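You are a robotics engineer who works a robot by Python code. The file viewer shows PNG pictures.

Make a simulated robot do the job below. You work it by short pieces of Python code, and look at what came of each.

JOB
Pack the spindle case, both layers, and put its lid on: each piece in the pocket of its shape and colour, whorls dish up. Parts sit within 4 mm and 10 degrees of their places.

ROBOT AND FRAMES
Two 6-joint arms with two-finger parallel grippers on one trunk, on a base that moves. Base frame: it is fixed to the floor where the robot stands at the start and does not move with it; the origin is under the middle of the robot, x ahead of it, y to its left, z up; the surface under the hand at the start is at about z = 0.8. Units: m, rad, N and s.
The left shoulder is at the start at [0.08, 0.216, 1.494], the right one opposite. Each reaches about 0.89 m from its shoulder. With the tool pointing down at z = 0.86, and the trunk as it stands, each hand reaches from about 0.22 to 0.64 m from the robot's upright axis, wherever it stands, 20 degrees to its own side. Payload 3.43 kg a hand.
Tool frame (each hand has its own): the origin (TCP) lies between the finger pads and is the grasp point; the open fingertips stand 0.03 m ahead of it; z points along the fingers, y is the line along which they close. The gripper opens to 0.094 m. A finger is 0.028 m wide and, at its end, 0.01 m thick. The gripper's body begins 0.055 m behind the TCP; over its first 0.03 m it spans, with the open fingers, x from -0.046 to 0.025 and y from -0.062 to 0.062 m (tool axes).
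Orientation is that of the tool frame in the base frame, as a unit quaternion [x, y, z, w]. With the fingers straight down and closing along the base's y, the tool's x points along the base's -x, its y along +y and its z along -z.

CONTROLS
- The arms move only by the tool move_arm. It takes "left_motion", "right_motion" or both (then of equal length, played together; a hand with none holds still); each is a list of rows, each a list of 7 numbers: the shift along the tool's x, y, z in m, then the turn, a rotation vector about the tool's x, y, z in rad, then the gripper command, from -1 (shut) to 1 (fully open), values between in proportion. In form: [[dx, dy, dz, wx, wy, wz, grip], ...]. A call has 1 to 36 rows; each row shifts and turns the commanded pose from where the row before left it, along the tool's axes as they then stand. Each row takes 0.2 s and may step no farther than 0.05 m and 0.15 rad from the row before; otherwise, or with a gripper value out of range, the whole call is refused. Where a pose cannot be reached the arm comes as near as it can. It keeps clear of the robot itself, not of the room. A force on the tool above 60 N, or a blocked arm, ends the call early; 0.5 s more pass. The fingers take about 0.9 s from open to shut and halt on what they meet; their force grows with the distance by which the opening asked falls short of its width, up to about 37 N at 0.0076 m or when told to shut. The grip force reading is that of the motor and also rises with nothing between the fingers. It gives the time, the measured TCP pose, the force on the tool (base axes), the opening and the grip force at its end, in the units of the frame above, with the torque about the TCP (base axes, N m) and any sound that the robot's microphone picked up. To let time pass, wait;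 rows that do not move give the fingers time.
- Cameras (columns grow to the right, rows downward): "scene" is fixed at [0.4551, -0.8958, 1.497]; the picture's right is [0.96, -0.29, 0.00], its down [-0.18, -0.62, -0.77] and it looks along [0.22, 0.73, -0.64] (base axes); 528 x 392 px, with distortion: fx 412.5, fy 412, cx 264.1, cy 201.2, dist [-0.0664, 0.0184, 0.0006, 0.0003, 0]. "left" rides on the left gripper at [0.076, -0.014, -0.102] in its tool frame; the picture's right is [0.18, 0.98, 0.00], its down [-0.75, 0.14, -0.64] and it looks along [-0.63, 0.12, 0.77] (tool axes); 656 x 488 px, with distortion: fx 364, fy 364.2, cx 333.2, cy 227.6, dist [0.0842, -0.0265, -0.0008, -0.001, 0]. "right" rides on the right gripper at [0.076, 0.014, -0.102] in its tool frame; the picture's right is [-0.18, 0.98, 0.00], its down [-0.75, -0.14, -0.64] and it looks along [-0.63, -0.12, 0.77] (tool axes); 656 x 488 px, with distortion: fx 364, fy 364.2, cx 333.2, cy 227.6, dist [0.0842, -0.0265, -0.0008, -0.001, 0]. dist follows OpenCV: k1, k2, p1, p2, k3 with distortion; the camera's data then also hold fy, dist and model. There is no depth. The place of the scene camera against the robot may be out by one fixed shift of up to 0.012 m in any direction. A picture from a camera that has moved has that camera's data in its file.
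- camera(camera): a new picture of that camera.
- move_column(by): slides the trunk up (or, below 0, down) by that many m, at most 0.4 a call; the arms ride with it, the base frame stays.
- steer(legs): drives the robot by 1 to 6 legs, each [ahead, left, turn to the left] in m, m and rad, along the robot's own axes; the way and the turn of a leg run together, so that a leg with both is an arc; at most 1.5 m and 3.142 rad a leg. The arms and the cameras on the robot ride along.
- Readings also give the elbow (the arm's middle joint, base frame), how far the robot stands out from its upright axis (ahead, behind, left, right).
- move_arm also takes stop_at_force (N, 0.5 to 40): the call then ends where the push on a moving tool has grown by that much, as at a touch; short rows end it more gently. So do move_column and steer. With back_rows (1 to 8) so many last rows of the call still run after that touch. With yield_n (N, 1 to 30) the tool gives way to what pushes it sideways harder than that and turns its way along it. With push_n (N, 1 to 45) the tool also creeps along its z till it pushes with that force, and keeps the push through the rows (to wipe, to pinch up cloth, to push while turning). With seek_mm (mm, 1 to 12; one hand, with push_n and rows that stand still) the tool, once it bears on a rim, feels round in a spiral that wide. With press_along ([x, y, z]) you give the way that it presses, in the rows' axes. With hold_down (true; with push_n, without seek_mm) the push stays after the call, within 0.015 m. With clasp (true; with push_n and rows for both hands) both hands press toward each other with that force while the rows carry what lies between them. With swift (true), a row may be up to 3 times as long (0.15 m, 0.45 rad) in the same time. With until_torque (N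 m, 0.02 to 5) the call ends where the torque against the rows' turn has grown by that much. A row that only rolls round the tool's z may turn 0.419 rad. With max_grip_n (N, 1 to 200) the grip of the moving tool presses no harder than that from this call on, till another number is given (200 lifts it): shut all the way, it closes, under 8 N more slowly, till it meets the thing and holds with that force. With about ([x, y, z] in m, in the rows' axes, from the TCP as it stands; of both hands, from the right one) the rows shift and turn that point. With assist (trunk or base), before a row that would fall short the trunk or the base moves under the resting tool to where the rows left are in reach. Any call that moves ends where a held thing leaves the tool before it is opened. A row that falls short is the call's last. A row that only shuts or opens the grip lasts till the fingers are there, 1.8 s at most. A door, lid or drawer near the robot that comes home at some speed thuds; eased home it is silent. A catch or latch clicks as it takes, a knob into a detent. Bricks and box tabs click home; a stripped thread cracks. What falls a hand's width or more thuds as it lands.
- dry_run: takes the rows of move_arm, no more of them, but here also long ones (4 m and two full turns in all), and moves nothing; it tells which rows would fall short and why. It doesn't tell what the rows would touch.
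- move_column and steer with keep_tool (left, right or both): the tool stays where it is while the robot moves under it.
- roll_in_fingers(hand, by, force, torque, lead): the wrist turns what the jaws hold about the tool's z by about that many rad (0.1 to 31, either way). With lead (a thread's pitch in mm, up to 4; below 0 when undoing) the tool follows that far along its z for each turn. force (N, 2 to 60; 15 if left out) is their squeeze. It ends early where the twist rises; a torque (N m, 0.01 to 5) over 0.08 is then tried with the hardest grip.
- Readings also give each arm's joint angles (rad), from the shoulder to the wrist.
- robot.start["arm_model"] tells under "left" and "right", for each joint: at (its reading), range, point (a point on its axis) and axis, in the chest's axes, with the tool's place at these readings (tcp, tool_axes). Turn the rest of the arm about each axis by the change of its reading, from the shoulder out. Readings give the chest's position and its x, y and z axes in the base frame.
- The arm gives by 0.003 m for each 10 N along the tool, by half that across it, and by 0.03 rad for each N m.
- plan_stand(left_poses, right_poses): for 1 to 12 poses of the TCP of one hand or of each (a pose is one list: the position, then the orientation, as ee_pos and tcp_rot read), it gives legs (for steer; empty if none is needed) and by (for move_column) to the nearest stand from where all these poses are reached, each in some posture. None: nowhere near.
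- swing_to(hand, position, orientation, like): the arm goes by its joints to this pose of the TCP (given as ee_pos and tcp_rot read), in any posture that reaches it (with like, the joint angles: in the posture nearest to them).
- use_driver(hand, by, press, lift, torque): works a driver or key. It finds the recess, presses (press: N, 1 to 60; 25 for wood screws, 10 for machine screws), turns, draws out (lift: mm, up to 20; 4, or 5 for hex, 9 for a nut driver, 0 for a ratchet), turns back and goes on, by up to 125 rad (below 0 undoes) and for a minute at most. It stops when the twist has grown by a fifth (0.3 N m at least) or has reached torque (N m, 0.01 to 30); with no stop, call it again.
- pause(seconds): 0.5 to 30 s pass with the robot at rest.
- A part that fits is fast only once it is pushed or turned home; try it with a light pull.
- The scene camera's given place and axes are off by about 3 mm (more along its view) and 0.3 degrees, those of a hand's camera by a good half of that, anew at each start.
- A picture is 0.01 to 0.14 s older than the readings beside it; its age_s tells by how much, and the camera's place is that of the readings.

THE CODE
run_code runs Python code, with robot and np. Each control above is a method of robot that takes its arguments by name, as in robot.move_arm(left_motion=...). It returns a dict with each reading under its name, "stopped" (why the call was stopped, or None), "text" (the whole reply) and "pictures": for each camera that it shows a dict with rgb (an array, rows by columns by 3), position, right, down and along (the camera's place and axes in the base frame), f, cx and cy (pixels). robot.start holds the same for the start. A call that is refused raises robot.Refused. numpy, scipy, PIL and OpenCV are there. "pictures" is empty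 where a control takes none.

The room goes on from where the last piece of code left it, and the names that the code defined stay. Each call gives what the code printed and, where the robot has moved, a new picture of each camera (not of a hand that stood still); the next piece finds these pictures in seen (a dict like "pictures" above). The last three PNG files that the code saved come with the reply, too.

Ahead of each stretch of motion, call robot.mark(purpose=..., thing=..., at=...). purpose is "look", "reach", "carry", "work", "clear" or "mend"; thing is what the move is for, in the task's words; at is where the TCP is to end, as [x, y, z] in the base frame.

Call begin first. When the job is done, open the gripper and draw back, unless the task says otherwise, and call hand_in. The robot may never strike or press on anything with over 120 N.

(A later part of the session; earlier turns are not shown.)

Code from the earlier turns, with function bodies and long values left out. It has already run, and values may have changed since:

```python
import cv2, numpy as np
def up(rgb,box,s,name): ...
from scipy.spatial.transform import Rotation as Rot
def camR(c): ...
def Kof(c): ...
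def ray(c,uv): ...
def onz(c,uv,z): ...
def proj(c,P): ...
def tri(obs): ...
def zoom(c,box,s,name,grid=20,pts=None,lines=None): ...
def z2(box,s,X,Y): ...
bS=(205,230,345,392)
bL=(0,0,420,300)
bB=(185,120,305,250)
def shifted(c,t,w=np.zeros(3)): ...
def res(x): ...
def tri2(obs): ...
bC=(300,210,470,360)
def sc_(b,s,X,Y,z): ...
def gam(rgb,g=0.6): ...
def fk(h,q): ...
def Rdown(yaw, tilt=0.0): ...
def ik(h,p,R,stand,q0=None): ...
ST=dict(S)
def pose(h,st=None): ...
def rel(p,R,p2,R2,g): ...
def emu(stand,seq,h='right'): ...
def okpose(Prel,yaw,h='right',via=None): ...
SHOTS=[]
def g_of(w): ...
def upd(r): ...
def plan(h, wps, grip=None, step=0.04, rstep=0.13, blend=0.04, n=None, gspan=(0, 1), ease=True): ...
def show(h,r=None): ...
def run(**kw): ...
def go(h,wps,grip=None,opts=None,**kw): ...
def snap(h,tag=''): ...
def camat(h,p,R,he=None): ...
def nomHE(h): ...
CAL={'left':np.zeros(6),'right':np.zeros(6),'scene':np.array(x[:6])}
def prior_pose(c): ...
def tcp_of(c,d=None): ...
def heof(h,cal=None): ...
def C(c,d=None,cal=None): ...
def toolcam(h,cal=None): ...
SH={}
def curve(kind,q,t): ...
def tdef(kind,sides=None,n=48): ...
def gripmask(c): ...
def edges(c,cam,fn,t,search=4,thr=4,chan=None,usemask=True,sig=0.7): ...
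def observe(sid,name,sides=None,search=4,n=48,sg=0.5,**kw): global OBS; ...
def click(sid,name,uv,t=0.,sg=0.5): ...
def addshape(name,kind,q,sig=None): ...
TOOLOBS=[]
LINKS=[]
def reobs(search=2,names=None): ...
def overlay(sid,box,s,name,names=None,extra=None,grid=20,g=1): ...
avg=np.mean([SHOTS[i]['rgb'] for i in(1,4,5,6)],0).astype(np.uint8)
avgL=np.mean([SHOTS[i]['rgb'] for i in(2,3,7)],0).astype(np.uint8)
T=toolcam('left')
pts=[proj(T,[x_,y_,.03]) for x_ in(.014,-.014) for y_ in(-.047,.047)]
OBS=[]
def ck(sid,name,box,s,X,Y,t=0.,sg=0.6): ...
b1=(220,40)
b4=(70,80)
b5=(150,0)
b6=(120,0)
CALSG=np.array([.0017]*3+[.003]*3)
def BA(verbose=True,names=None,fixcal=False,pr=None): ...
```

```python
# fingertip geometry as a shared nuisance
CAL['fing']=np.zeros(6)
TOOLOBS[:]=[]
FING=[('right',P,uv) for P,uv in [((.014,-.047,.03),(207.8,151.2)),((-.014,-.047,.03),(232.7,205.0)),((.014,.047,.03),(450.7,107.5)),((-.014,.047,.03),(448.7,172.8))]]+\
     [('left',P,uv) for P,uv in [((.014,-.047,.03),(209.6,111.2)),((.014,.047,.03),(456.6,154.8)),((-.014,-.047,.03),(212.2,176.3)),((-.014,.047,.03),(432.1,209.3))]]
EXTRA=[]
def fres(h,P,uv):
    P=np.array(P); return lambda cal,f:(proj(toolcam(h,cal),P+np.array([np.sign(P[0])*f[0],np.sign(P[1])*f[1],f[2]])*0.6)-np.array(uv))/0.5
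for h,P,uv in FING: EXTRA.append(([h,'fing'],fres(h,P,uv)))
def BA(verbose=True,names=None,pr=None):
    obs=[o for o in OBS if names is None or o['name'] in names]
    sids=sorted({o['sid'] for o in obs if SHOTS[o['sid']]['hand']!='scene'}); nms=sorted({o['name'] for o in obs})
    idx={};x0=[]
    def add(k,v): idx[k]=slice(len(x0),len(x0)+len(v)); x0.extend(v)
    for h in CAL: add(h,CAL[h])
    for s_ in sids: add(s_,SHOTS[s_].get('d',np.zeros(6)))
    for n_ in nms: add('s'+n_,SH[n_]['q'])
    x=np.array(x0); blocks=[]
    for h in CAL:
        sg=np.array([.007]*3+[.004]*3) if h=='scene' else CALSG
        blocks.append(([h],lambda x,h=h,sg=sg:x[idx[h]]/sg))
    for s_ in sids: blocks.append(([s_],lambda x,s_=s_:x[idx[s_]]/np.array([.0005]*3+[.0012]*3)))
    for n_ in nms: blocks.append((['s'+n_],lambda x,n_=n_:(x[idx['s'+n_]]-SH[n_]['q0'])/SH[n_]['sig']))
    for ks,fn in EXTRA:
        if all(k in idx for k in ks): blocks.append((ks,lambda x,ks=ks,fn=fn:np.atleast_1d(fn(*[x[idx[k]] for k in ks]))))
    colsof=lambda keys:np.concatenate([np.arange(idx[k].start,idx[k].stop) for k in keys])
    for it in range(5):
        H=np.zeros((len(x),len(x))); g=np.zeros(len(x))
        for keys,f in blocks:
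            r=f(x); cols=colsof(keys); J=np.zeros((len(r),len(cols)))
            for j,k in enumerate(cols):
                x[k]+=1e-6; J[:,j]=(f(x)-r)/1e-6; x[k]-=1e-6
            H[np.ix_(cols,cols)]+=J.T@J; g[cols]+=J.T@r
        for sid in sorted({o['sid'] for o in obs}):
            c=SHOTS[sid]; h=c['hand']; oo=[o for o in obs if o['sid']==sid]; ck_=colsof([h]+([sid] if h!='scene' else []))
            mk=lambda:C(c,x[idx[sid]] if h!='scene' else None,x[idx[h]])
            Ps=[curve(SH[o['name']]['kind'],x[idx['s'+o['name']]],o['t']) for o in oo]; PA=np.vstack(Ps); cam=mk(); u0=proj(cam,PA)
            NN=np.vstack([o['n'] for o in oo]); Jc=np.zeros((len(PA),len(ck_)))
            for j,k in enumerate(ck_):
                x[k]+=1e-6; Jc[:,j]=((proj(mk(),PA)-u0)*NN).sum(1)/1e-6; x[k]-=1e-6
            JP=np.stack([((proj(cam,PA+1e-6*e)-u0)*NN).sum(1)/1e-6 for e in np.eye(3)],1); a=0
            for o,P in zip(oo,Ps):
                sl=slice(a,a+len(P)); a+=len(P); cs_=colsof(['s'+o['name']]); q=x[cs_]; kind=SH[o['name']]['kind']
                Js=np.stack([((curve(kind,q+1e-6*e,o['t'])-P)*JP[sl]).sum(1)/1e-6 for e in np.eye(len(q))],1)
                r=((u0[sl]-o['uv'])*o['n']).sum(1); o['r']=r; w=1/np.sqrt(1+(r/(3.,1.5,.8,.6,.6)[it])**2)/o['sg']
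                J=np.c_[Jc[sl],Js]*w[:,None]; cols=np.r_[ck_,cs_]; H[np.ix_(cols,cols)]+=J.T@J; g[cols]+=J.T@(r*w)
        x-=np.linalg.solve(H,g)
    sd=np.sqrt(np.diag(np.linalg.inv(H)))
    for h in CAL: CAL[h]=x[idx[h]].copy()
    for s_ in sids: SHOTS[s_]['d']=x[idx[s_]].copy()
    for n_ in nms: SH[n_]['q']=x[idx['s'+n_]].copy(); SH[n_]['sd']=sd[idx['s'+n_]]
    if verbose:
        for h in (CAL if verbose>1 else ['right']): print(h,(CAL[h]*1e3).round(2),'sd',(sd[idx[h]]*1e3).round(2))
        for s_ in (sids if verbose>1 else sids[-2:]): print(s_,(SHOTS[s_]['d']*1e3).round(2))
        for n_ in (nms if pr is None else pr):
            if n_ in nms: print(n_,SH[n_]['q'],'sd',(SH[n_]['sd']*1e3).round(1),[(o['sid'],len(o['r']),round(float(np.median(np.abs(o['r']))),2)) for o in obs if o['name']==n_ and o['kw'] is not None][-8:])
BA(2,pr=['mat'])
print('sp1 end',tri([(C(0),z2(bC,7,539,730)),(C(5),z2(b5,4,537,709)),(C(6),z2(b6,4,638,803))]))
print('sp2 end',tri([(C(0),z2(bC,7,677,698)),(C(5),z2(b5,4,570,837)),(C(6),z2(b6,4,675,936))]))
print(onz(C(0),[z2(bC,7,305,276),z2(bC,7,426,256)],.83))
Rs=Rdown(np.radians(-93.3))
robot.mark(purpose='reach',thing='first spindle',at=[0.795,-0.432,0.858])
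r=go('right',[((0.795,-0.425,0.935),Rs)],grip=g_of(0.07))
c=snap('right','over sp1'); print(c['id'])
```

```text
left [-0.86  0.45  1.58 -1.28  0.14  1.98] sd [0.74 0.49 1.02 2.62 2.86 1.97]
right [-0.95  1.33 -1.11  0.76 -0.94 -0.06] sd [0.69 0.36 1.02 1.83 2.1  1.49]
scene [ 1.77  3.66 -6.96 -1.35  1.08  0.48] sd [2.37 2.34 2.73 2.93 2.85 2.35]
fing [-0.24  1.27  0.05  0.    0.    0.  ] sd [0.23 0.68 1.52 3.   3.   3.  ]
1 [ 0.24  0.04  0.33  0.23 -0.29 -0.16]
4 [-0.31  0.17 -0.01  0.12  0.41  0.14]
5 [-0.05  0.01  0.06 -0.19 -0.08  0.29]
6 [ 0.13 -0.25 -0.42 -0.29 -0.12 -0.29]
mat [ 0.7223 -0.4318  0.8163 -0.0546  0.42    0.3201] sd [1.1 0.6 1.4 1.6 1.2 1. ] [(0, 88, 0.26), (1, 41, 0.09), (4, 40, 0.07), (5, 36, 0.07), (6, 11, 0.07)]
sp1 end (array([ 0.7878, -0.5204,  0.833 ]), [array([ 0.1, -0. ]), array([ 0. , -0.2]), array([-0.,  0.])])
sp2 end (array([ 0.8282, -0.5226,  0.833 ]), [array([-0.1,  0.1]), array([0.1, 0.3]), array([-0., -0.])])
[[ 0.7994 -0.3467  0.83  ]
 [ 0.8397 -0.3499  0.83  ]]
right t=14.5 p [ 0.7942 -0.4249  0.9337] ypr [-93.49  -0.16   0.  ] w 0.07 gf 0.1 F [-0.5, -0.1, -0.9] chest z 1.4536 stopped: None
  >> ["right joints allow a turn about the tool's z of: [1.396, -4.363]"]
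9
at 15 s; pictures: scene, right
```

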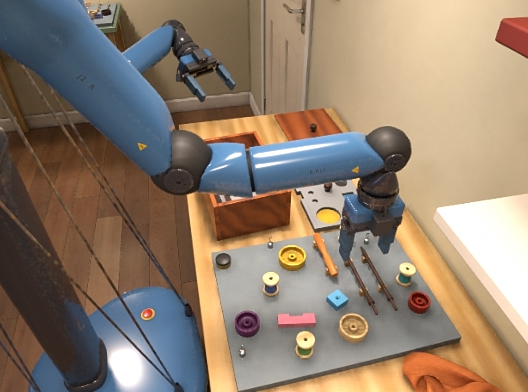

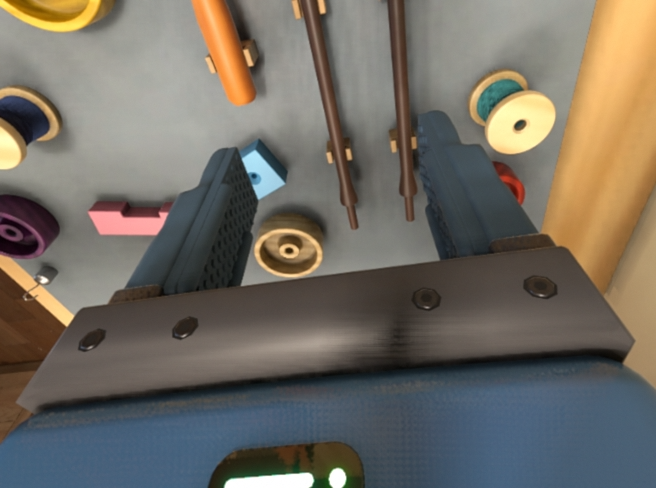

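```python
addshape('sp1e','point',[.7878,-.5204,.833]); addshape('sp2e','point',[.8282,-.5226,.833])
ck(0,'sp1e',bC,7,539,730);ck(5,'sp1e',b5,4,537,709);ck(6,'sp1e',b6,4,638,803)
ck(0,'sp2e',bC,7,677,698);ck(5,'sp2e',b5,4,570,837);ck(6,'sp2e',b6,4,675,936)
cam=C(9); pp=[proj(cam,SH[n]['q'][:3]) for n in SH if SH[n]['kind']=='point']
LL=[proj(cam,curve('rect',SH[n]['q'],np.linspace(0,4,161))) for n in('pink','sq')]
zoom(c,(0,0,320,320),4,'a.png',pts=pp,lines=LL); zoom(c,(280,0,620,300),4,'b.png',pts=pp)
```

```text
at 15 s; pictures: a.png, b.png
```

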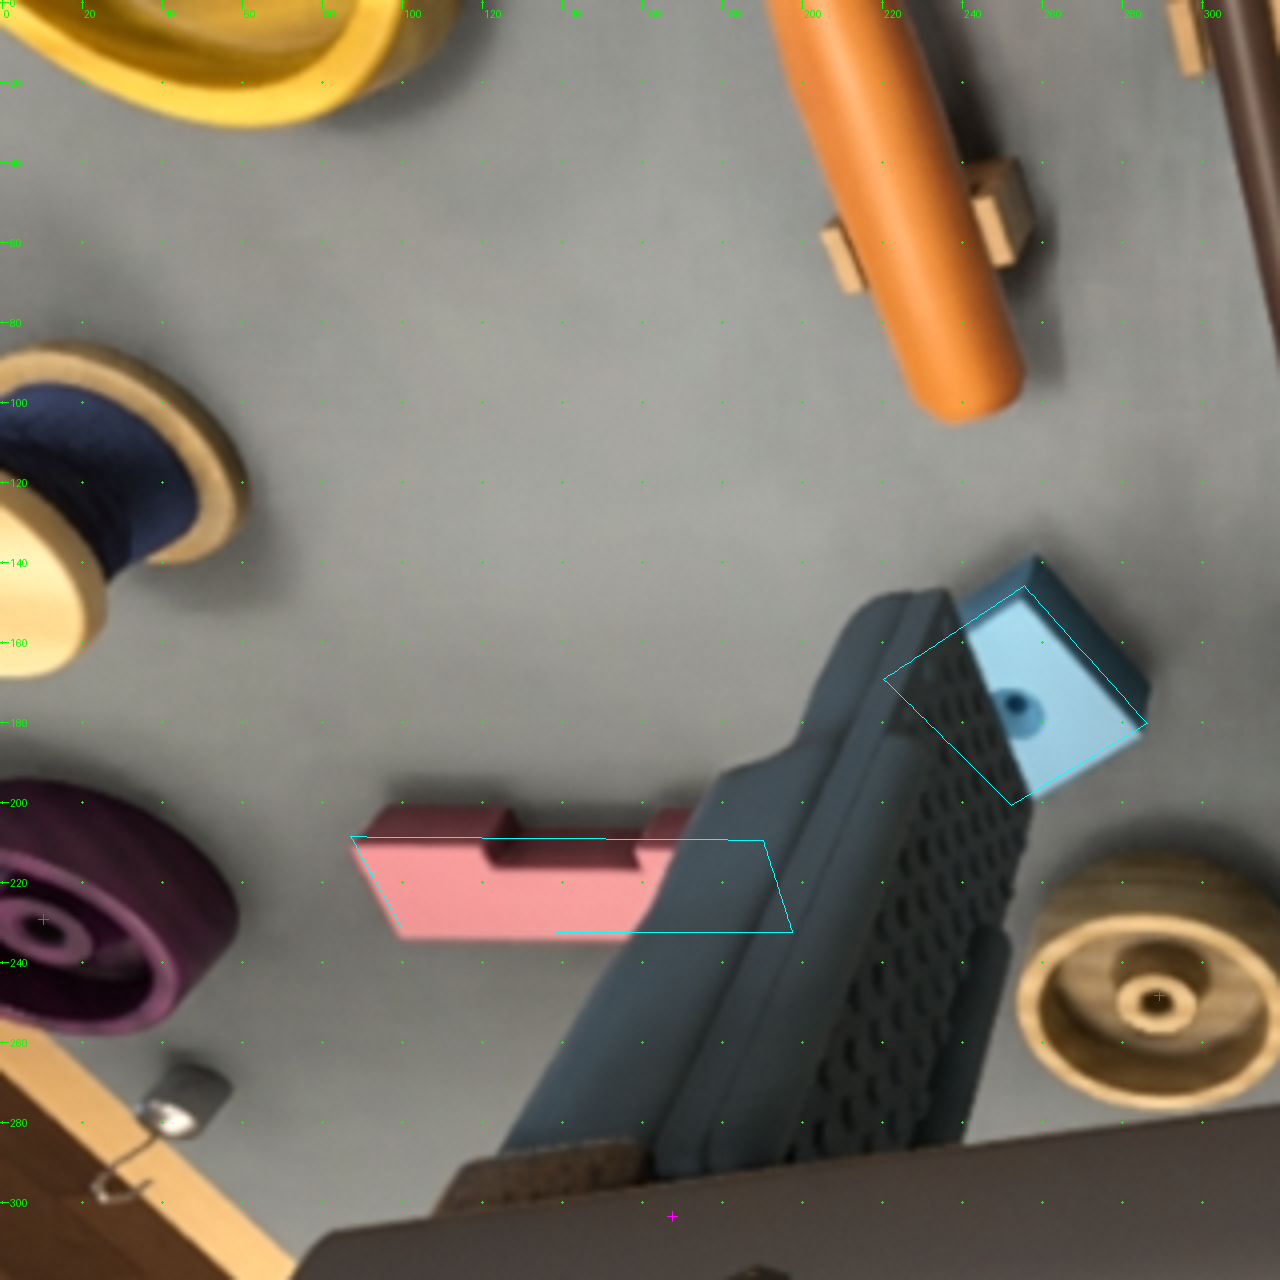

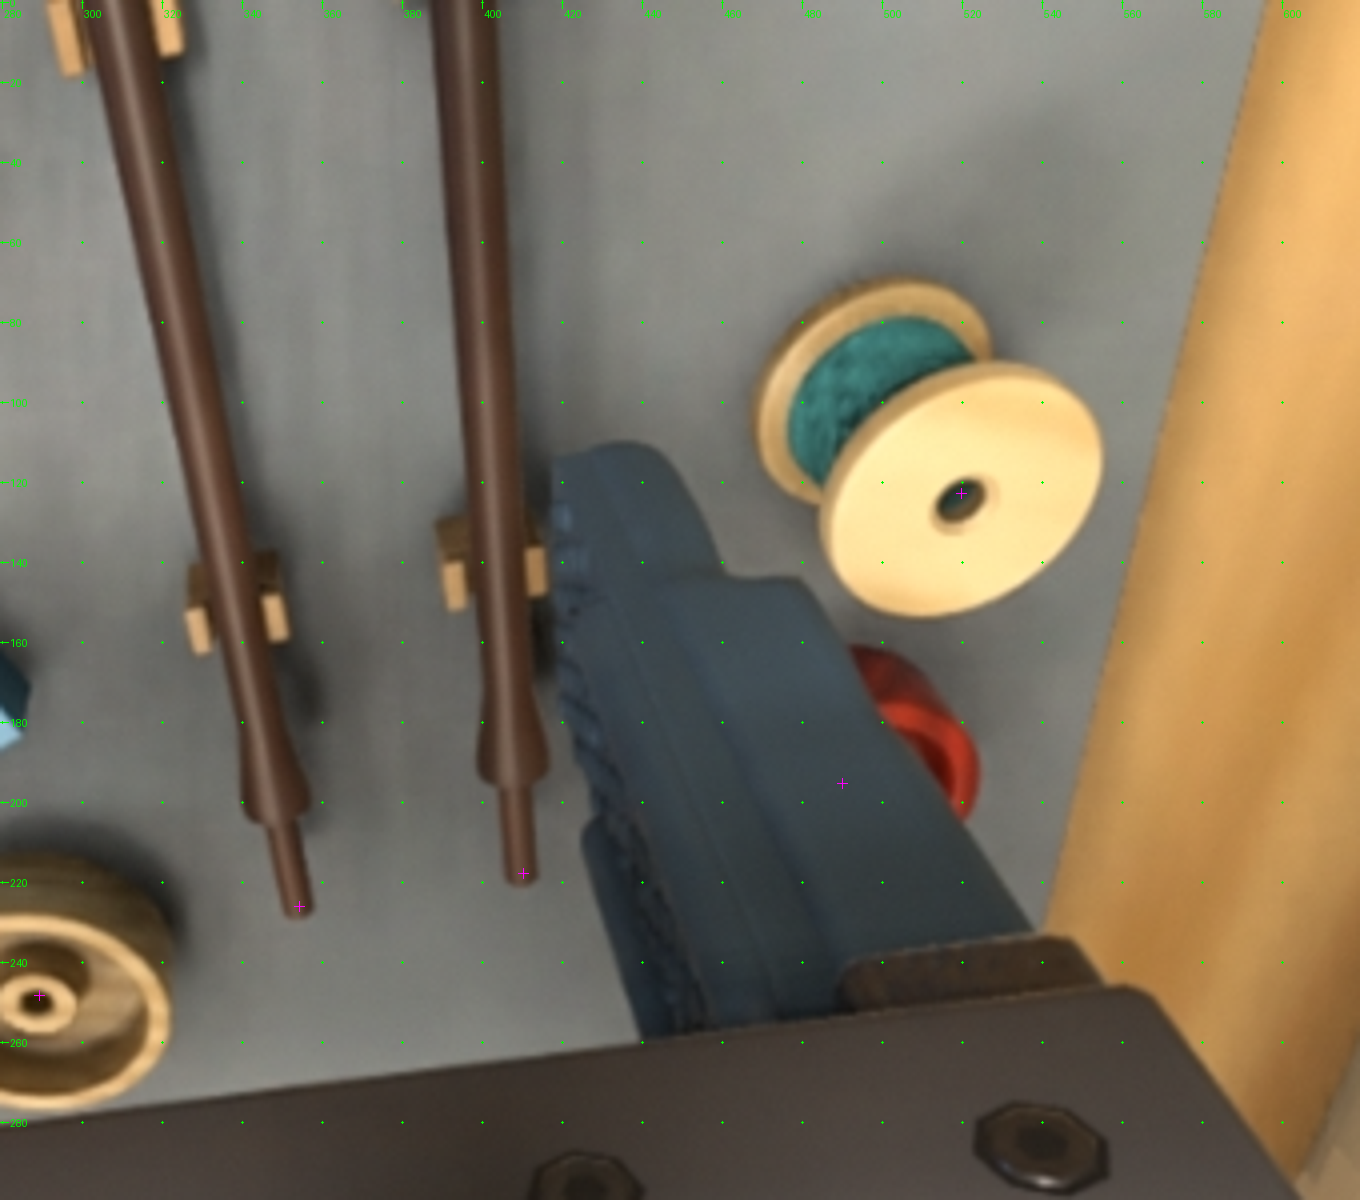

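```python
_curve=curve
def curve(kind,q,t):
    if kind=='line': return np.c_[q[0]+np.cos(q[3])*t,q[1]+np.sin(q[3])*t,np.full(len(t),q[2])]
    return _curve(kind,q,t)
def rodmeas(c,cam,fn,t,rad,search=3,thr=3,usemask=True):
    P=fn(t); ax=fn(t+1e-3)-P; ax/=np.linalg.norm(ax,axis=1)[:,None]
    def side(s):
        def f(tt):
            Q=fn(tt); v=np.cross(ax[0],Q-cam['position']); v/=np.linalg.norm(v,axis=1)[:,None]; return Q+s*rad*v
        return f
    a=edges(c,cam,side(1),t,search,thr,usemask=usemask); b=edges(c,cam,side(-1),t,search,thr,usemask=usemask); out=[]
    for ra in a:
        rb=b[np.abs(b[:,0]-ra[0])<1e-9]
        if len(rb):
            rb=rb[0]; Q=fn(ra[:1])[0]; da,db=ray(cam,ra[1:3]),ray(cam,rb[1:3]); v=np.cross(ax[0],Q-cam['position']); v/=np.linalg.norm(v)
            out.append((ra[0],*((ra[1:3]+rb[1:3])/2),*ra[3:5],abs((da-db)@v)*np.linalg.norm(Q-cam['position'])))
    return np.array(out).reshape(-1,6)
def rodobs(sid,name,t,rad,search=3,sg=.5):
    global OBS
    c=SHOTS[sid]; e=rodmeas(c,C(c),lambda tt:curve('line',SH[name]['q'],tt),t,rad,search)
    OBS=[o for o in OBS if not(o['sid']==sid and o['name']==name)]
    if len(e)>=3:
        OBS.append(dict(sid=sid,name=name,sides='rod',t=e[:,0],uv=e[:,1:3],n=e[:,3:5],sg=sg*np.sqrt(max(1,len(e)/8)),kw=None)); print(sid,name,len(e),'diam',np.median(e[:,5]).round(4))
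    return e
b9=(280,0)
ck(9,'th',b9,4,961,499);ck(9,'ch',b9,4,36,1002);ck(9,'ph',(0,0),4,42,928);ck(9,'sp1e',b9,4,299,913);ck(9,'sp2e',b9,4,522,880)
ck(9,'pink',(0,0),4,351,844,3.);ck(9,'pink',(0,0),4,400,940,0.);ck(9,'sq',(0,0),4,1022,597,2.);ck(9,'sq',(0,0),4,1142,735,1.)
BA(0); observe(9,'mat',search=2,n=72);observe(9,'pink',(0,3),search=2,n=24);observe(9,'sq',search=2,n=24);BA(0)
addshape('sp1','line',[.7935,-.433,.833,np.radians(86.4)],[.01,1e-5,.01,.1]); addshape('sp2','line',[.834,-.436,.833,np.radians(86.4)],[.01,1e-5,.01,.1])
addshape('nost','line',[.7545,-.349,.836,np.radians(86.4)],[.01,1e-5,.01,.1])
for k in range(2):
    for sid in(0,5,6,9):
        for n in('sp1','sp2'): rodobs(sid,n,np.linspace(-.035,.04,16),.004,search=3-k)
        rodobs(sid,'nost',np.r_[np.linspace(-.052,-.022,8),np.linspace(.022,.052,8)],.0075,search=3-k)
    BA(0)
BA(2)
```

```text
0 sp1 11 diam 0.0108
0 sp2 5 diam 0.0088
0 nost 16 diam 0.0143
5 sp2 16 diam 0.0046
5 nost 13 diam 0.0151
6 sp2 7 diam 0.0043
6 nost 8 diam 0.0149
9 sp1 10 diam 0.0079
9 sp2 6 diam 0.0064
0 sp1 14 diam 0.0096
0 sp2 12 diam 0.0089
0 nost 16 diam 0.0145
5 sp1 6 diam 0.0083
5 sp2 5 diam 0.0046
5 nost 15 diam 0.0152
6 sp1 10 diam 0.0081
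6 nost 9 diam 0.0151
9 sp1 10 diam 0.0079
9 sp2 11 diam 0.008
left [-0.68  0.42  1.42 -1.28  0.16  1.98] sd [0.62 0.48 0.94 2.62 2.86 1.97]
right [-0.74  1.43 -1.27  1.07 -1.17  0.45] sd [0.57 0.29 0.9  1.47 1.53 1.33]
scene [ 0.37  4.05 -5.61 -2.04 -0.06 -0.06] sd [2.25 2.15 2.55 2.85 2.73 2.13]
fing [-0.18  1.46  0.29  0.    0.    0.  ] sd [0.2  0.52 1.41 3.   3.   3.  ]
1 [ 0.28  0.09  0.46  0.23 -0.57 -0.06]
4 [-0.2   0.04  0.05 -0.09  0.22  0.09]
5 [-0.1  -0.1   0.17 -0.29 -0.24  0.39]
6 [ 0.13 -0.39 -0.28 -0.38 -0.15 -0.21]
9 [-0.1   0.33 -0.45  0.62 -0.32 -0.43]
bh [ 0.6161 -0.398   0.8565] sd [1.1 0.6 1.6] []
ch [ 0.7336 -0.5311  0.833 ] sd [0.5 0.6 1.2] []
gh [ 0.6337 -0.5433  0.8565] sd [0.5 0.6 1.3] []
mat [ 0.7219 -0.432   0.8173 -0.055   0.4198  0.3195] sd [0.5 0.5 1.1 1.5 0.9 0.7] [(0, 88, 0.46), (1, 41, 0.09), (4, 40, 0.08), (5, 36, 0.09), (6, 11, 0.07), (9, 17, 0.2)]
nost [ 0.7543 -0.349   0.8336  1.5197] sd [1.7 0.  3.5 3.4] []
ph [ 0.5494 -0.4657  0.8327] sd [0.6 0.5 1.1] []
pink [ 0.6405 -0.4826  0.83   -0.2504  0.0699  0.0217] sd [0.4 0.4 1.  4.6 0.3 0.3] [(0, 24, 0.15), (1, 24, 0.11), (5, 11, 0.05), (6, 12, 0.11), (9, 11, 0.09)]
rh [ 0.8816 -0.517   0.8328] sd [1.5 0.7 1.8] []
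sp1 [ 0.7924 -0.433   0.8333  1.5055] sd [0.4 0.  1.  5.8] []
sp1e [ 0.7875 -0.5205  0.8338] sd [0.5 0.6 1.2] []
sp2 [ 0.8354 -0.436   0.8302  1.5035] sd [0.5 0.  1.3 7.2] []
sp2e [ 0.8276 -0.5227  0.8337] sd [0.6 0.6 1.2] []
sq [ 0.7322 -0.463   0.8334  0.3425  0.0298  0.0298] sd [0.4 0.4 1.  6.2 0.2 0.2] [(0, 32, 0.11), (5, 32, 0.05), (6, 32, 0.05), (9, 15, 0.03)]
th [ 0.887  -0.4542  0.8565] sd [0.7 0.7 1.3] []
yh [ 0.6838 -0.3355  0.8329] sd [0.7 0.7 1.6] []
at 15 s; pictures: none, as the robot has not moved
```

```python
def rodmeas(c,cam,fn,t,rad,search=3,thr=2,usemask=True,col=(-.3,.6,.7)):
    P=fn(t); ax=fn(t+1e-3)-P; ax/=np.linalg.norm(ax,axis=1)[:,None]
    def side(s):
        def f(tt):
            Q=fn(tt); v=np.cross(ax[0],Q-cam['position']); v/=np.linalg.norm(v,axis=1)[:,None]; return Q+s*rad*v
        return f
    E=[]
    for s in(1,-1):
        t0=t[len(t)//2:][:1]; u=proj(cam,side(s)(t0))[0]; tg=proj(cam,side(s)(t0+1e-3))[0]-u
        sg=np.sign(np.array([tg[1],-tg[0]])@(u-proj(cam,fn(t0))[0]))
        E.append(edges(c,cam,side(s),t,search,thr,chan=sg*np.array(col),usemask=usemask))
    a,b=E; out=[]
    for ra in a:
        rb=b[np.abs(b[:,0]-ra[0])<1e-9]
        if len(rb):
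            rb=rb[0]; Q=fn(ra[:1])[0]; da,db=ray(cam,ra[1:3]),ray(cam,rb[1:3]); v=np.cross(ax[0],Q-cam['position']); v/=np.linalg.norm(v)
            dm=abs((da-db)@v)*np.linalg.norm(Q-cam['position'])
            if abs(dm-2*rad)<0.0015: out.append((ra[0],*((ra[1:3]+rb[1:3])/2),*ra[3:5],dm))
    return np.array(out).reshape(-1,6)
SH['sp2']['q'][:]=[.8333,-.436,.8335,1.505]; SH['sp1']['q'][:]=[.7929,-.433,.8335,1.505]
for k in range(2):
    for sid in(5,6,9):
        for n in('sp1','sp2'): rodobs(sid,n,np.linspace(-.035,.04,16),.004,search=3-k)
        rodobs(sid,'nost',np.r_[np.linspace(-.052,-.022,8),np.linspace(.022,.052,8)],.0075,search=3-k)
    OBS=[o for o in OBS if not(o['sid']==0 and o['name'] in('sp1','sp2'))]
    BA(0)
BA(1,pr=['sp1','sp2','nost','mat'])
ex=[curve('line',SH[n]['q'],np.linspace(-L,L,30)) for n,L in(('sp1',.0875),('sp2',.0875),('nost',.06))]
overlay(9,(180,0,440,240),4,'a.png',names=[],extra=ex); overlay(5,(270,70,560,230),4,'b.png',names=[],extra=ex); overlay(0,(300,225,410,325),8,'c.png',names=[],extra=ex)
```

```text
5 sp1 14 diam 0.0082
5 sp2 15 diam 0.0083
6 sp1 15 diam 0.0081
6 sp2 16 diam 0.0081
6 nost 4 diam 0.0159
9 sp1 13 diam 0.0077
9 sp2 10 diam 0.0077
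5 sp1 14 diam 0.0082
5 sp2 15 diam 0.0083
6 sp1 15 diam 0.0081
6 sp2 16 diam 0.0081
9 sp1 14 diam 0.0077
9 sp2 13 diam 0.0077
right [-0.65  1.44 -1.3   1.03 -1.33  0.48] sd [0.57 0.29 0.91 1.46 1.53 1.33]
6 [ 0.15 -0.4  -0.3  -0.34 -0.08 -0.28]
9 [-0.07  0.34 -0.45  0.61 -0.23 -0.39]
sp1 [ 0.7925 -0.433   0.8334  1.513 ] sd [0.4 0.  1.  4.2] []
sp2 [ 0.8324 -0.436   0.8334  1.5139] sd [0.5 0.  1.1 4.4] []
nost [ 0.7536 -0.349   0.8356  1.5239] sd [ 3.8  0.   9.3 12.3] []
mat [ 0.7219 -0.432   0.8173 -0.055   0.4199  0.3196] sd [0.5 0.5 1.1 1.5 0.9 0.7] [(0, 88, 0.2), (1, 41, 0.08), (4, 40, 0.07), (5, 36, 0.09), (6, 11, 0.06), (9, 17, 0.21)]
at 15 s; pictures: a.png, b.png, c.png
```

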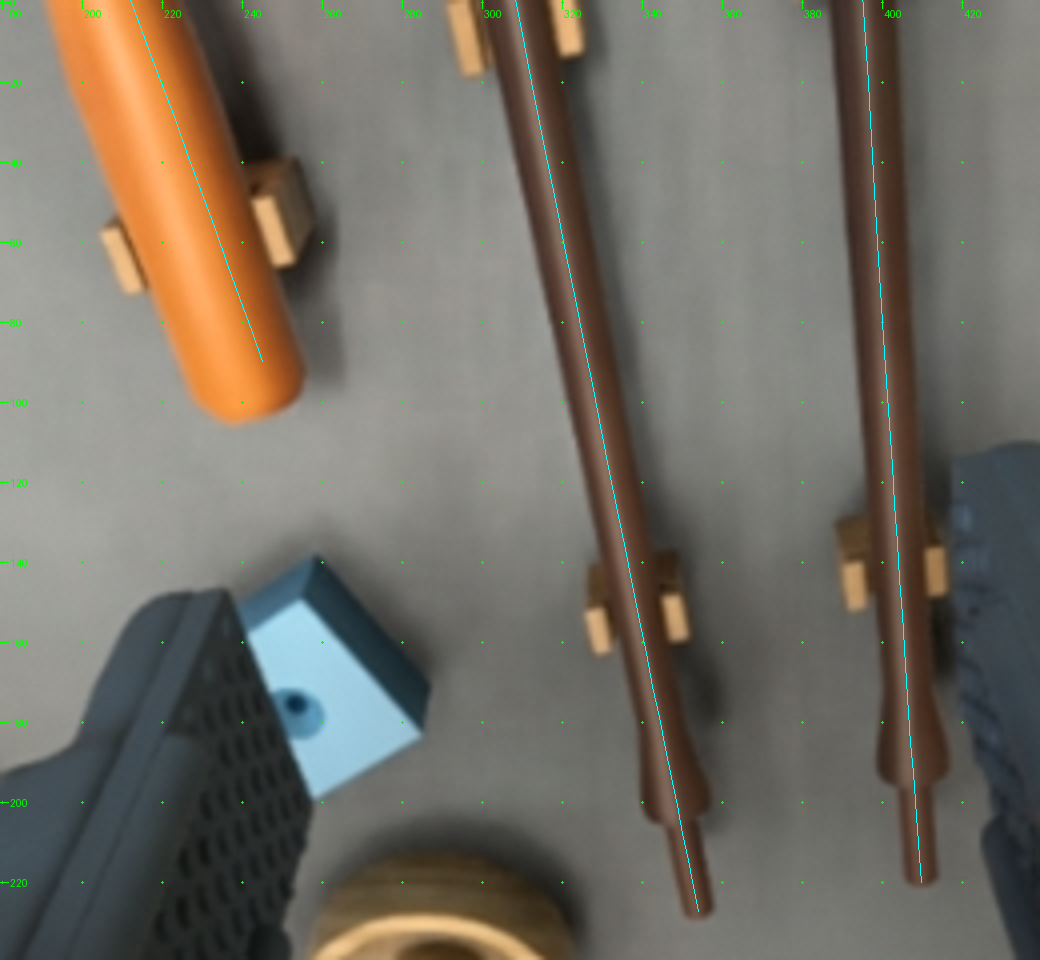

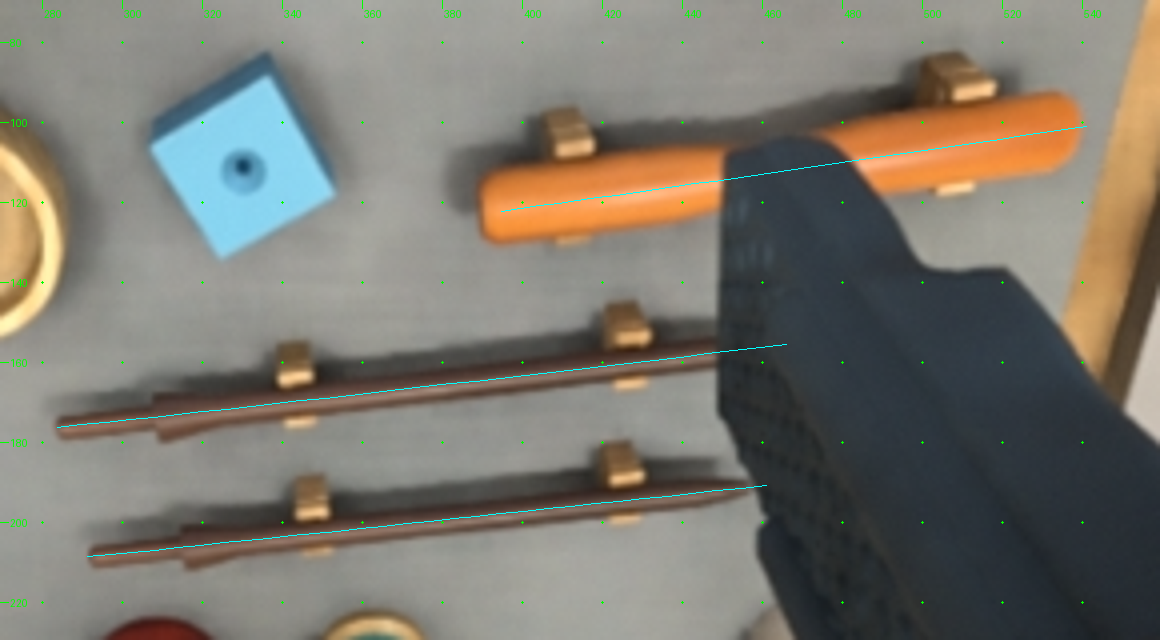

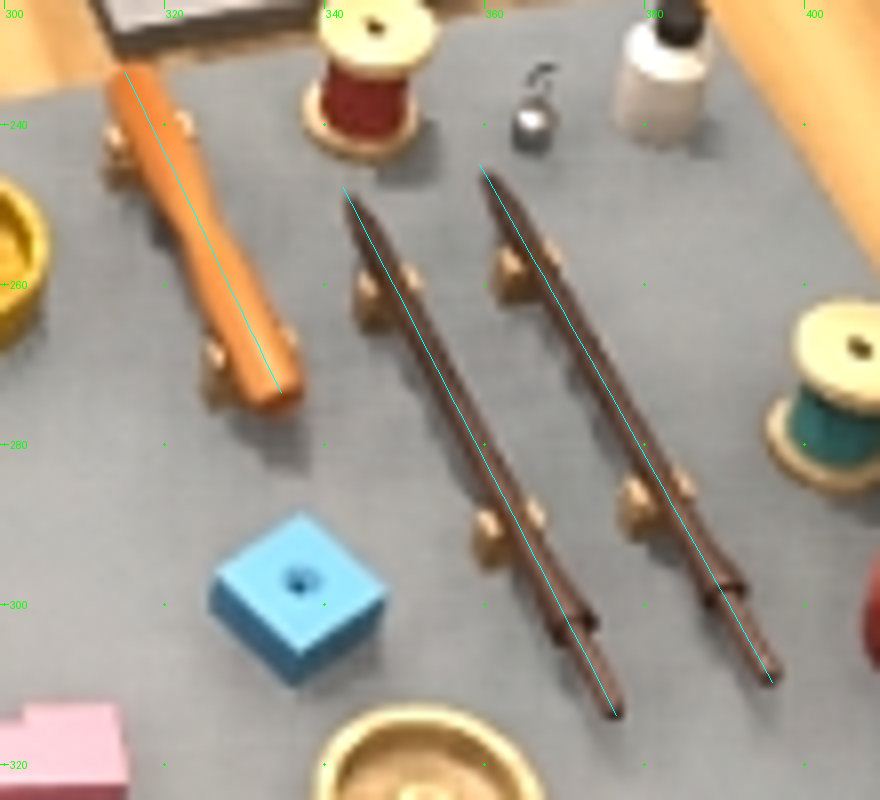

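```python
addshape('rimO','rect',[.628,-.076,.912,.02,.18,.28]); addshape('rimI','rect',[.628,-.076,.912,.02,.16,.26])
ck(0,'rimO',bB,9,260,787,0.);ck(0,'rimO',bB,9,953,645,1.);ck(0,'rimO',bB,9,632,99,2.);ck(0,'rimO',bB,9,60,200,3.)
ck(2,'rimO',bL,3,1209,299,3.);ck(2,'rimO',bL,3,1054,836,2.)
addshape('slot2','rect',[.595,-.077,.825,.02,.0145,.175]); addshape('slot1','rect',[.570,-.077,.825,.02,.0145,.175])
addshape('slotO','rect',[.626,-.032,.825,.02,.019,.125]); addshape('slotP','rect',[.626,-.145,.825,.02,.026,.075])
ck(2,'slot2',bL,3,951,321,3.);ck(2,'slot2',bL,3,945,366,2.);ck(2,'slot2',bL,3,347,212,0.);ck(2,'slot2',bL,3,358,266,1.)
ck(0,'slot2',bB,9,283,507,3.);ck(0,'slot2',bB,9,329,497,2.)
ck(2,'slotO',bL,3,998,418,3.);ck(2,'slotO',bL,3,992,464,2.);ck(0,'slotO',bB,9,361,452,3.);ck(0,'slotO',bB,9,417,443,2.);ck(0,'slotO',bB,9,462,689,0.);ck(0,'slotO',bB,9,523,678,1.)
ck(2,'slotP',bL,3,301,293,0.);ck(2,'slotP',bL,3,320,368,1.)
ck(0,'slot1',bB,9,246,513,2.)
def link(a,b,fn): EXTRA.append((['s'+a,'s'+b],fn))
link('rimO','rimI',lambda a,b:np.r_[(a[:4]-b[:4])/[1e-4,1e-4,1e-4,5e-4],(a[4]-b[4]-a[5]+b[5])/2e-4])
for n in('slot1','slotO','slotP'): link('slot2',n,lambda a,b:(a[2:4]-b[2:4])/[1e-4,5e-4])
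link('slot2','slot1',lambda a,b:np.r_[(a[4:6]-b[4:6])/1e-4,((a[:2]-b[:2])@[-np.sin(a[3]),np.cos(a[3])])/2e-4])
link('slot2','rimO',lambda a,b:(a[3]-b[3])/5e-4)
for n,p in{'pkB':(.667,.02,.825,.0165),'pkR':(.668,-.027,.825,.0165),'pkW':(.667,-.075,.825,.013),'pkG':(.67,-.124,.825,.0165),'pkT':(.671,-.171,.825,.0165)}.items():
    addshape(n,'circle',p); link('slot2',n,lambda a,b:(a[2]-b[2])/1e-4)
BA(1,pr=['rimO','slot1','slot2','slotO','slotP'])
allc=['rimO','rimI','slot1','slot2','slotO','slotP','pkB','pkR','pkW','pkG','pkT']
SH['rimI']['q'][:4]=SH['rimO']['q'][:4]
for n in('pkB','pkR','pkW','pkG','pkT'): SH[n]['q'][2]=SH['slot2']['q'][2]
overlay(2,(0,0,420,300),3,'a.png',names=allc); overlay(0,(185,120,305,250),8,'b.png',names=allc); overlay(4,(440,50,656,300),4,'c.png',names=allc)
```

```text
right [-0.69  1.43 -1.43  1.09 -1.02  0.28] sd [0.55 0.28 0.89 1.45 1.5  1.3 ]
6 [ 0.12 -0.38 -0.3  -0.33 -0.07 -0.27]
9 [-0.12  0.35 -0.5   0.61 -0.24 -0.37]
rimO [ 0.6286 -0.0751  0.9084  0.0199  0.1772  0.2799] sd [1.1 1.4 1.9 2.6 1.2 2. ] []
slot1 [ 0.5704 -0.0753  0.8208  0.0199  0.0146  0.1706] sd [1.9 0.9 1.8 2.7 0.6 1. ] []
slot2 [ 0.5962 -0.0748  0.8208  0.0199  0.0146  0.1706] sd [1.  0.9 1.8 2.6 0.6 1. ] []
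slotO [ 0.6257 -0.0299  0.8208  0.0199  0.0169  0.1209] sd [1.1 1.3 1.8 2.7 0.8 2. ] []
slotP [ 0.6277 -0.1409  0.8208  0.0199  0.0231  0.073 ] sd [ 1.2  9.   1.8  2.7  0.8 17.9] []
at 15 s; pictures: a.png, b.png, c.png
```

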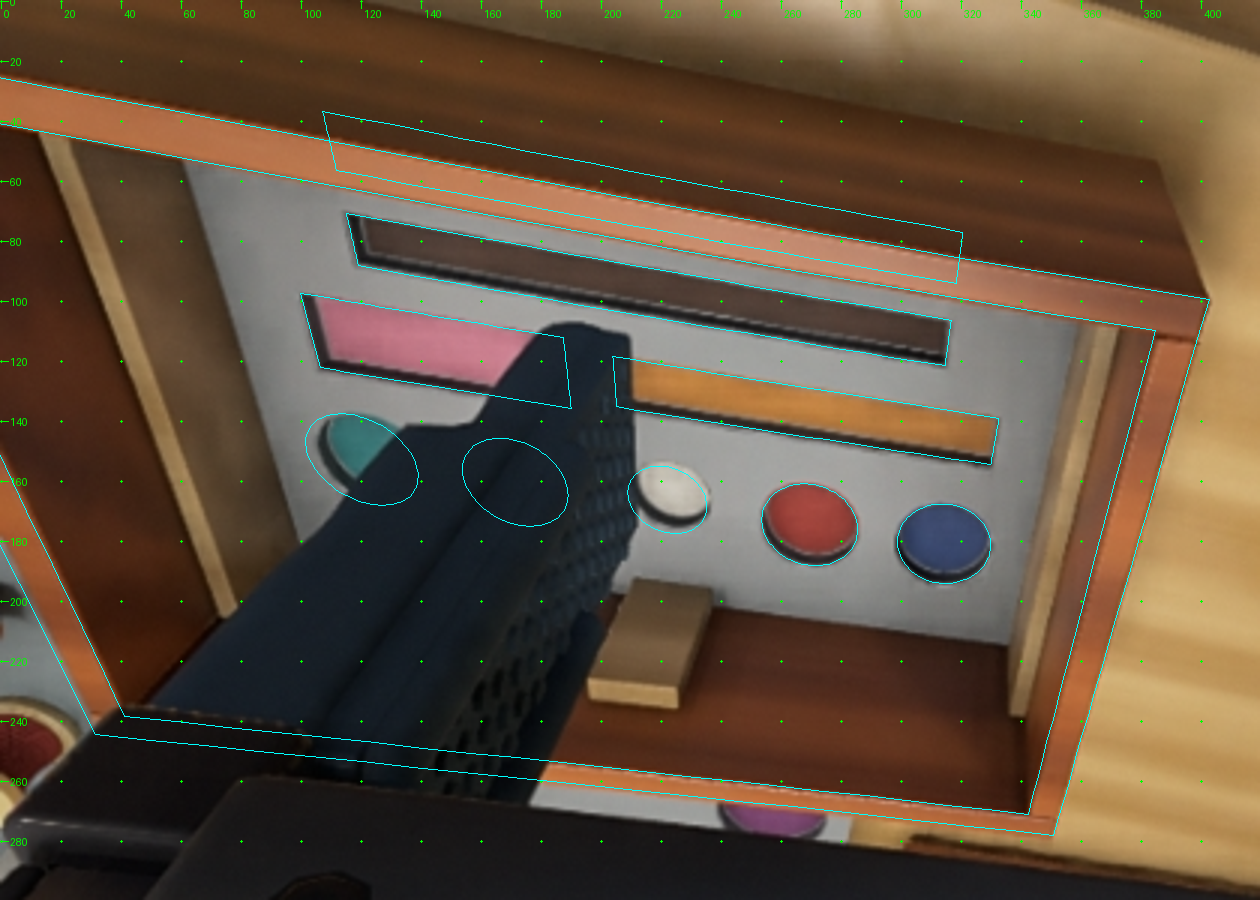

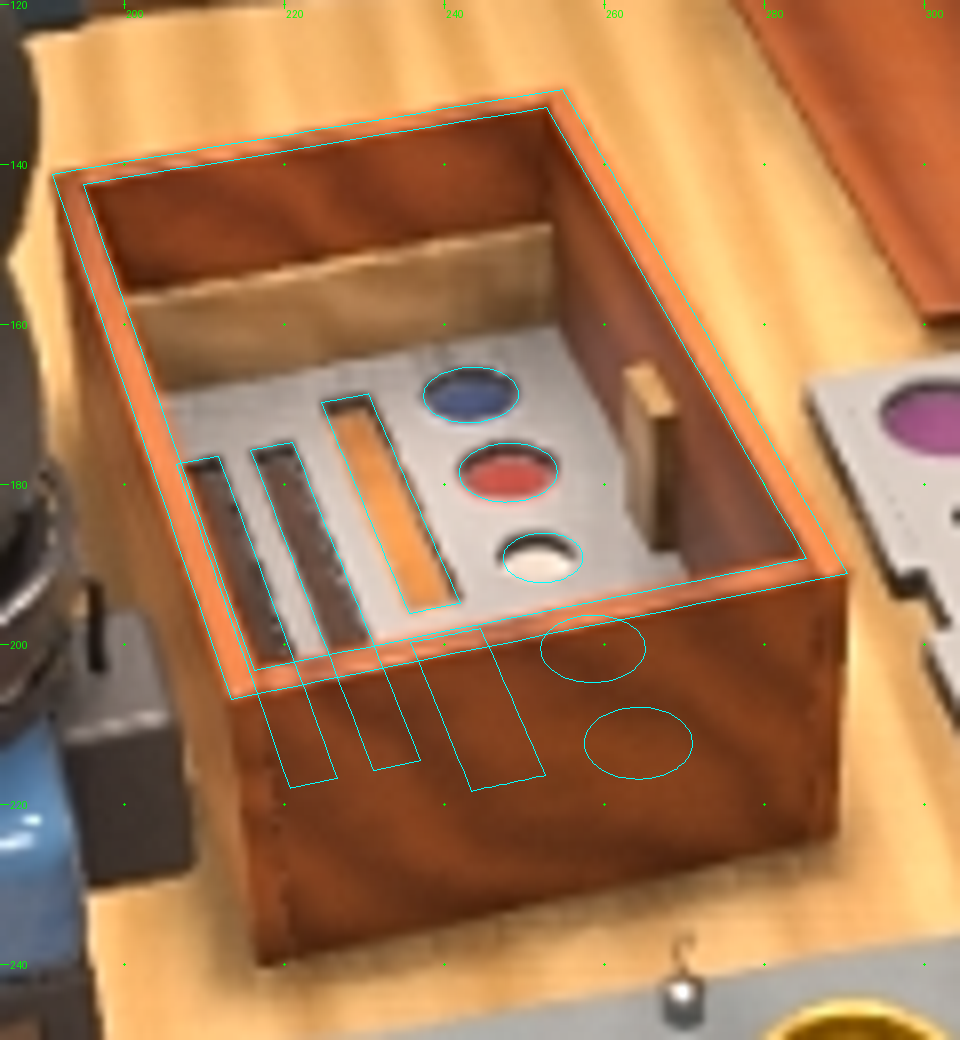

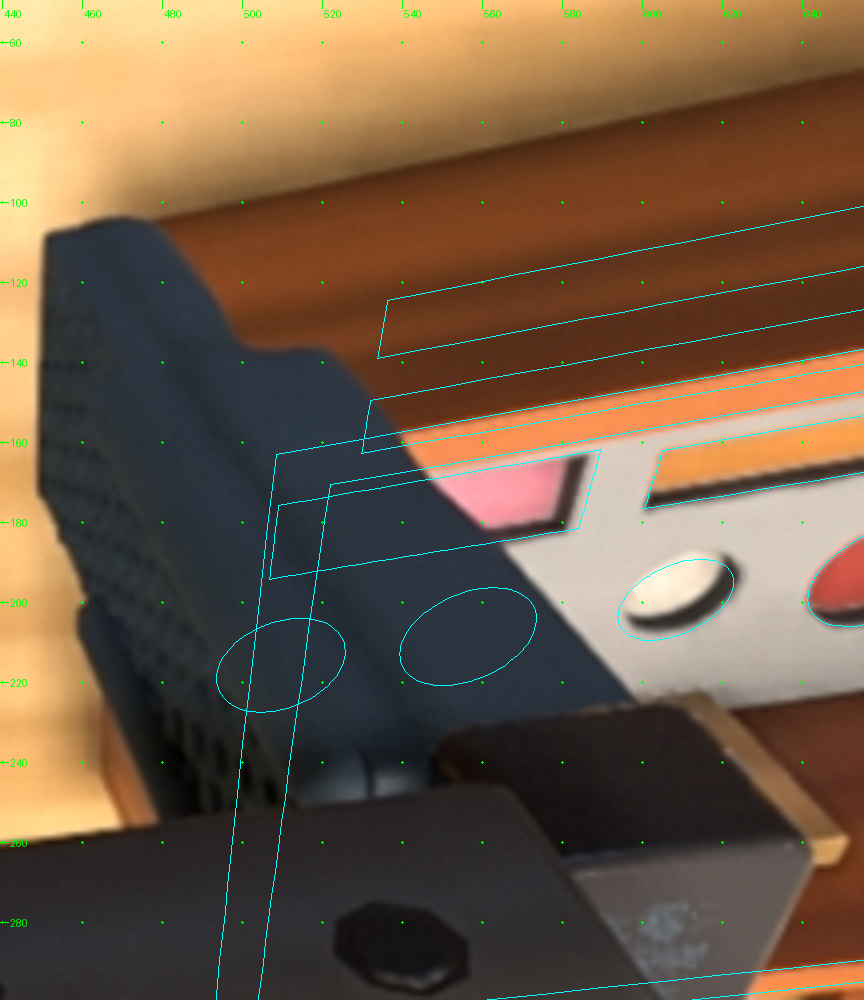

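```python
def usefit(c):
    p,R=tcp_of(c); h=c['hand']; ST[h+'_ee_pos']=p; ST[h+'_tcp_rot']=Rot.from_matrix(R).as_quat(); return p,R
T=toolcam('right')
print('plate/carriage on z=-0.055:',onz(T,[(78,307),(566,246),(550,232),(607,225),(642,262),(70,296),(112,291)],-.055))
for nm,uv,xx in[('step',(521,136.5),.014),('stepin',(500,136),.014),('tipout',(478,106),.014),('base',(599,225),.016),('L step',(147,198),.014),('L base',(80,293),.016)]:
    d=ray(T,uv); print(nm,T['position']+d*(xx-T['position'][0])/d[0])
usefit(SHOTS[9]); q=SH['sp1']['q']; Pg=curve('line',q,np.array([-.002]))[0]+[0,0,.03-.0035]; Rs=Rdown(q[3]-np.pi); print(Pg)
r=go('right',[(Pg+[0,0,.04],Rs),(Pg,Rs)],grip=g_of(0.022),gspan=(0,.01),step=0.022)
c=snap('right','at sp1'); print(c['id'],prior_pose(c)[0])
```

```text
plate/carriage on z=-0.055: [[ 0.0239 -0.0474 -0.055 ]
 [ 0.0237  0.0474 -0.055 ]
 [ 0.0276  0.0441 -0.055 ]
 [ 0.0275  0.0528 -0.055 ]
 [ 0.0172  0.061  -0.055 ]
 [ 0.0273 -0.0468 -0.055 ]
 [ 0.0271 -0.0382 -0.055 ]]
step [0.014  0.0618 0.0012]
stepin [0.014  0.0566 0.0037]
tipout [0.014  0.0568 0.0274]
base [ 0.016   0.0604 -0.043 ]
L step [ 0.014  -0.0614  0.0006]
L base [ 0.016  -0.0592 -0.043 ]
[ 0.7923 -0.435   0.86  ]
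right t=16.1 p [ 0.7936 -0.4356  0.8595] ypr [-93.08  -0.16   0.  ] w 0.0227 gf 0.2 F [0.4, -0.1, 1.2] chest z 1.4536 stopped: None
  >> ["right joints allow a turn about the tool's z of: [1.571, -4.363]"]
10 [ 0.7944 -0.4361  0.8593]
at 16 s; pictures: scene, right
```

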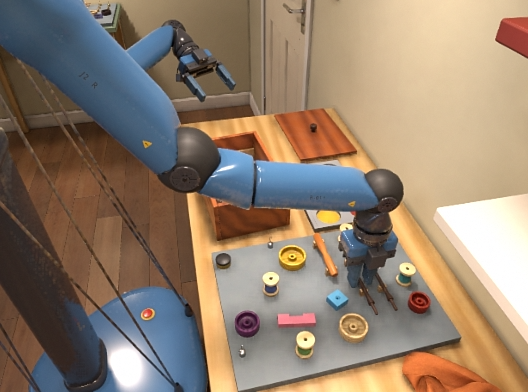

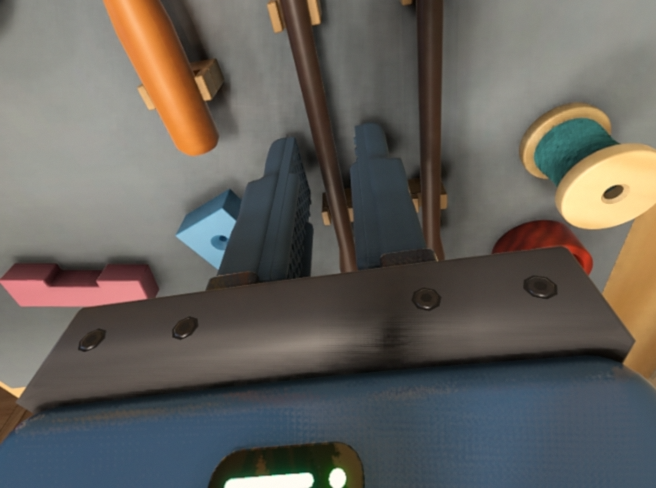

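```python
cam=C(10); pp=[proj(cam,SH[n]['q'][:3]) for n in('th',)]
LL=[proj(cam,curve('rect',SH[n]['q'],np.linspace(0,4,161))) for n in('pink','sq')]+[proj(cam,curve('line',SH[n]['q'],np.linspace(-.06,.06,30))) for n in('sp1','sp2')]
zoom(c,(0,0,330,330),4,'a.png',pts=pp,lines=LL); zoom(c,(326,0,656,300),4,'b.png',pts=pp,lines=LL)
```

```text
at 16 s; pictures: a.png, b.png
```

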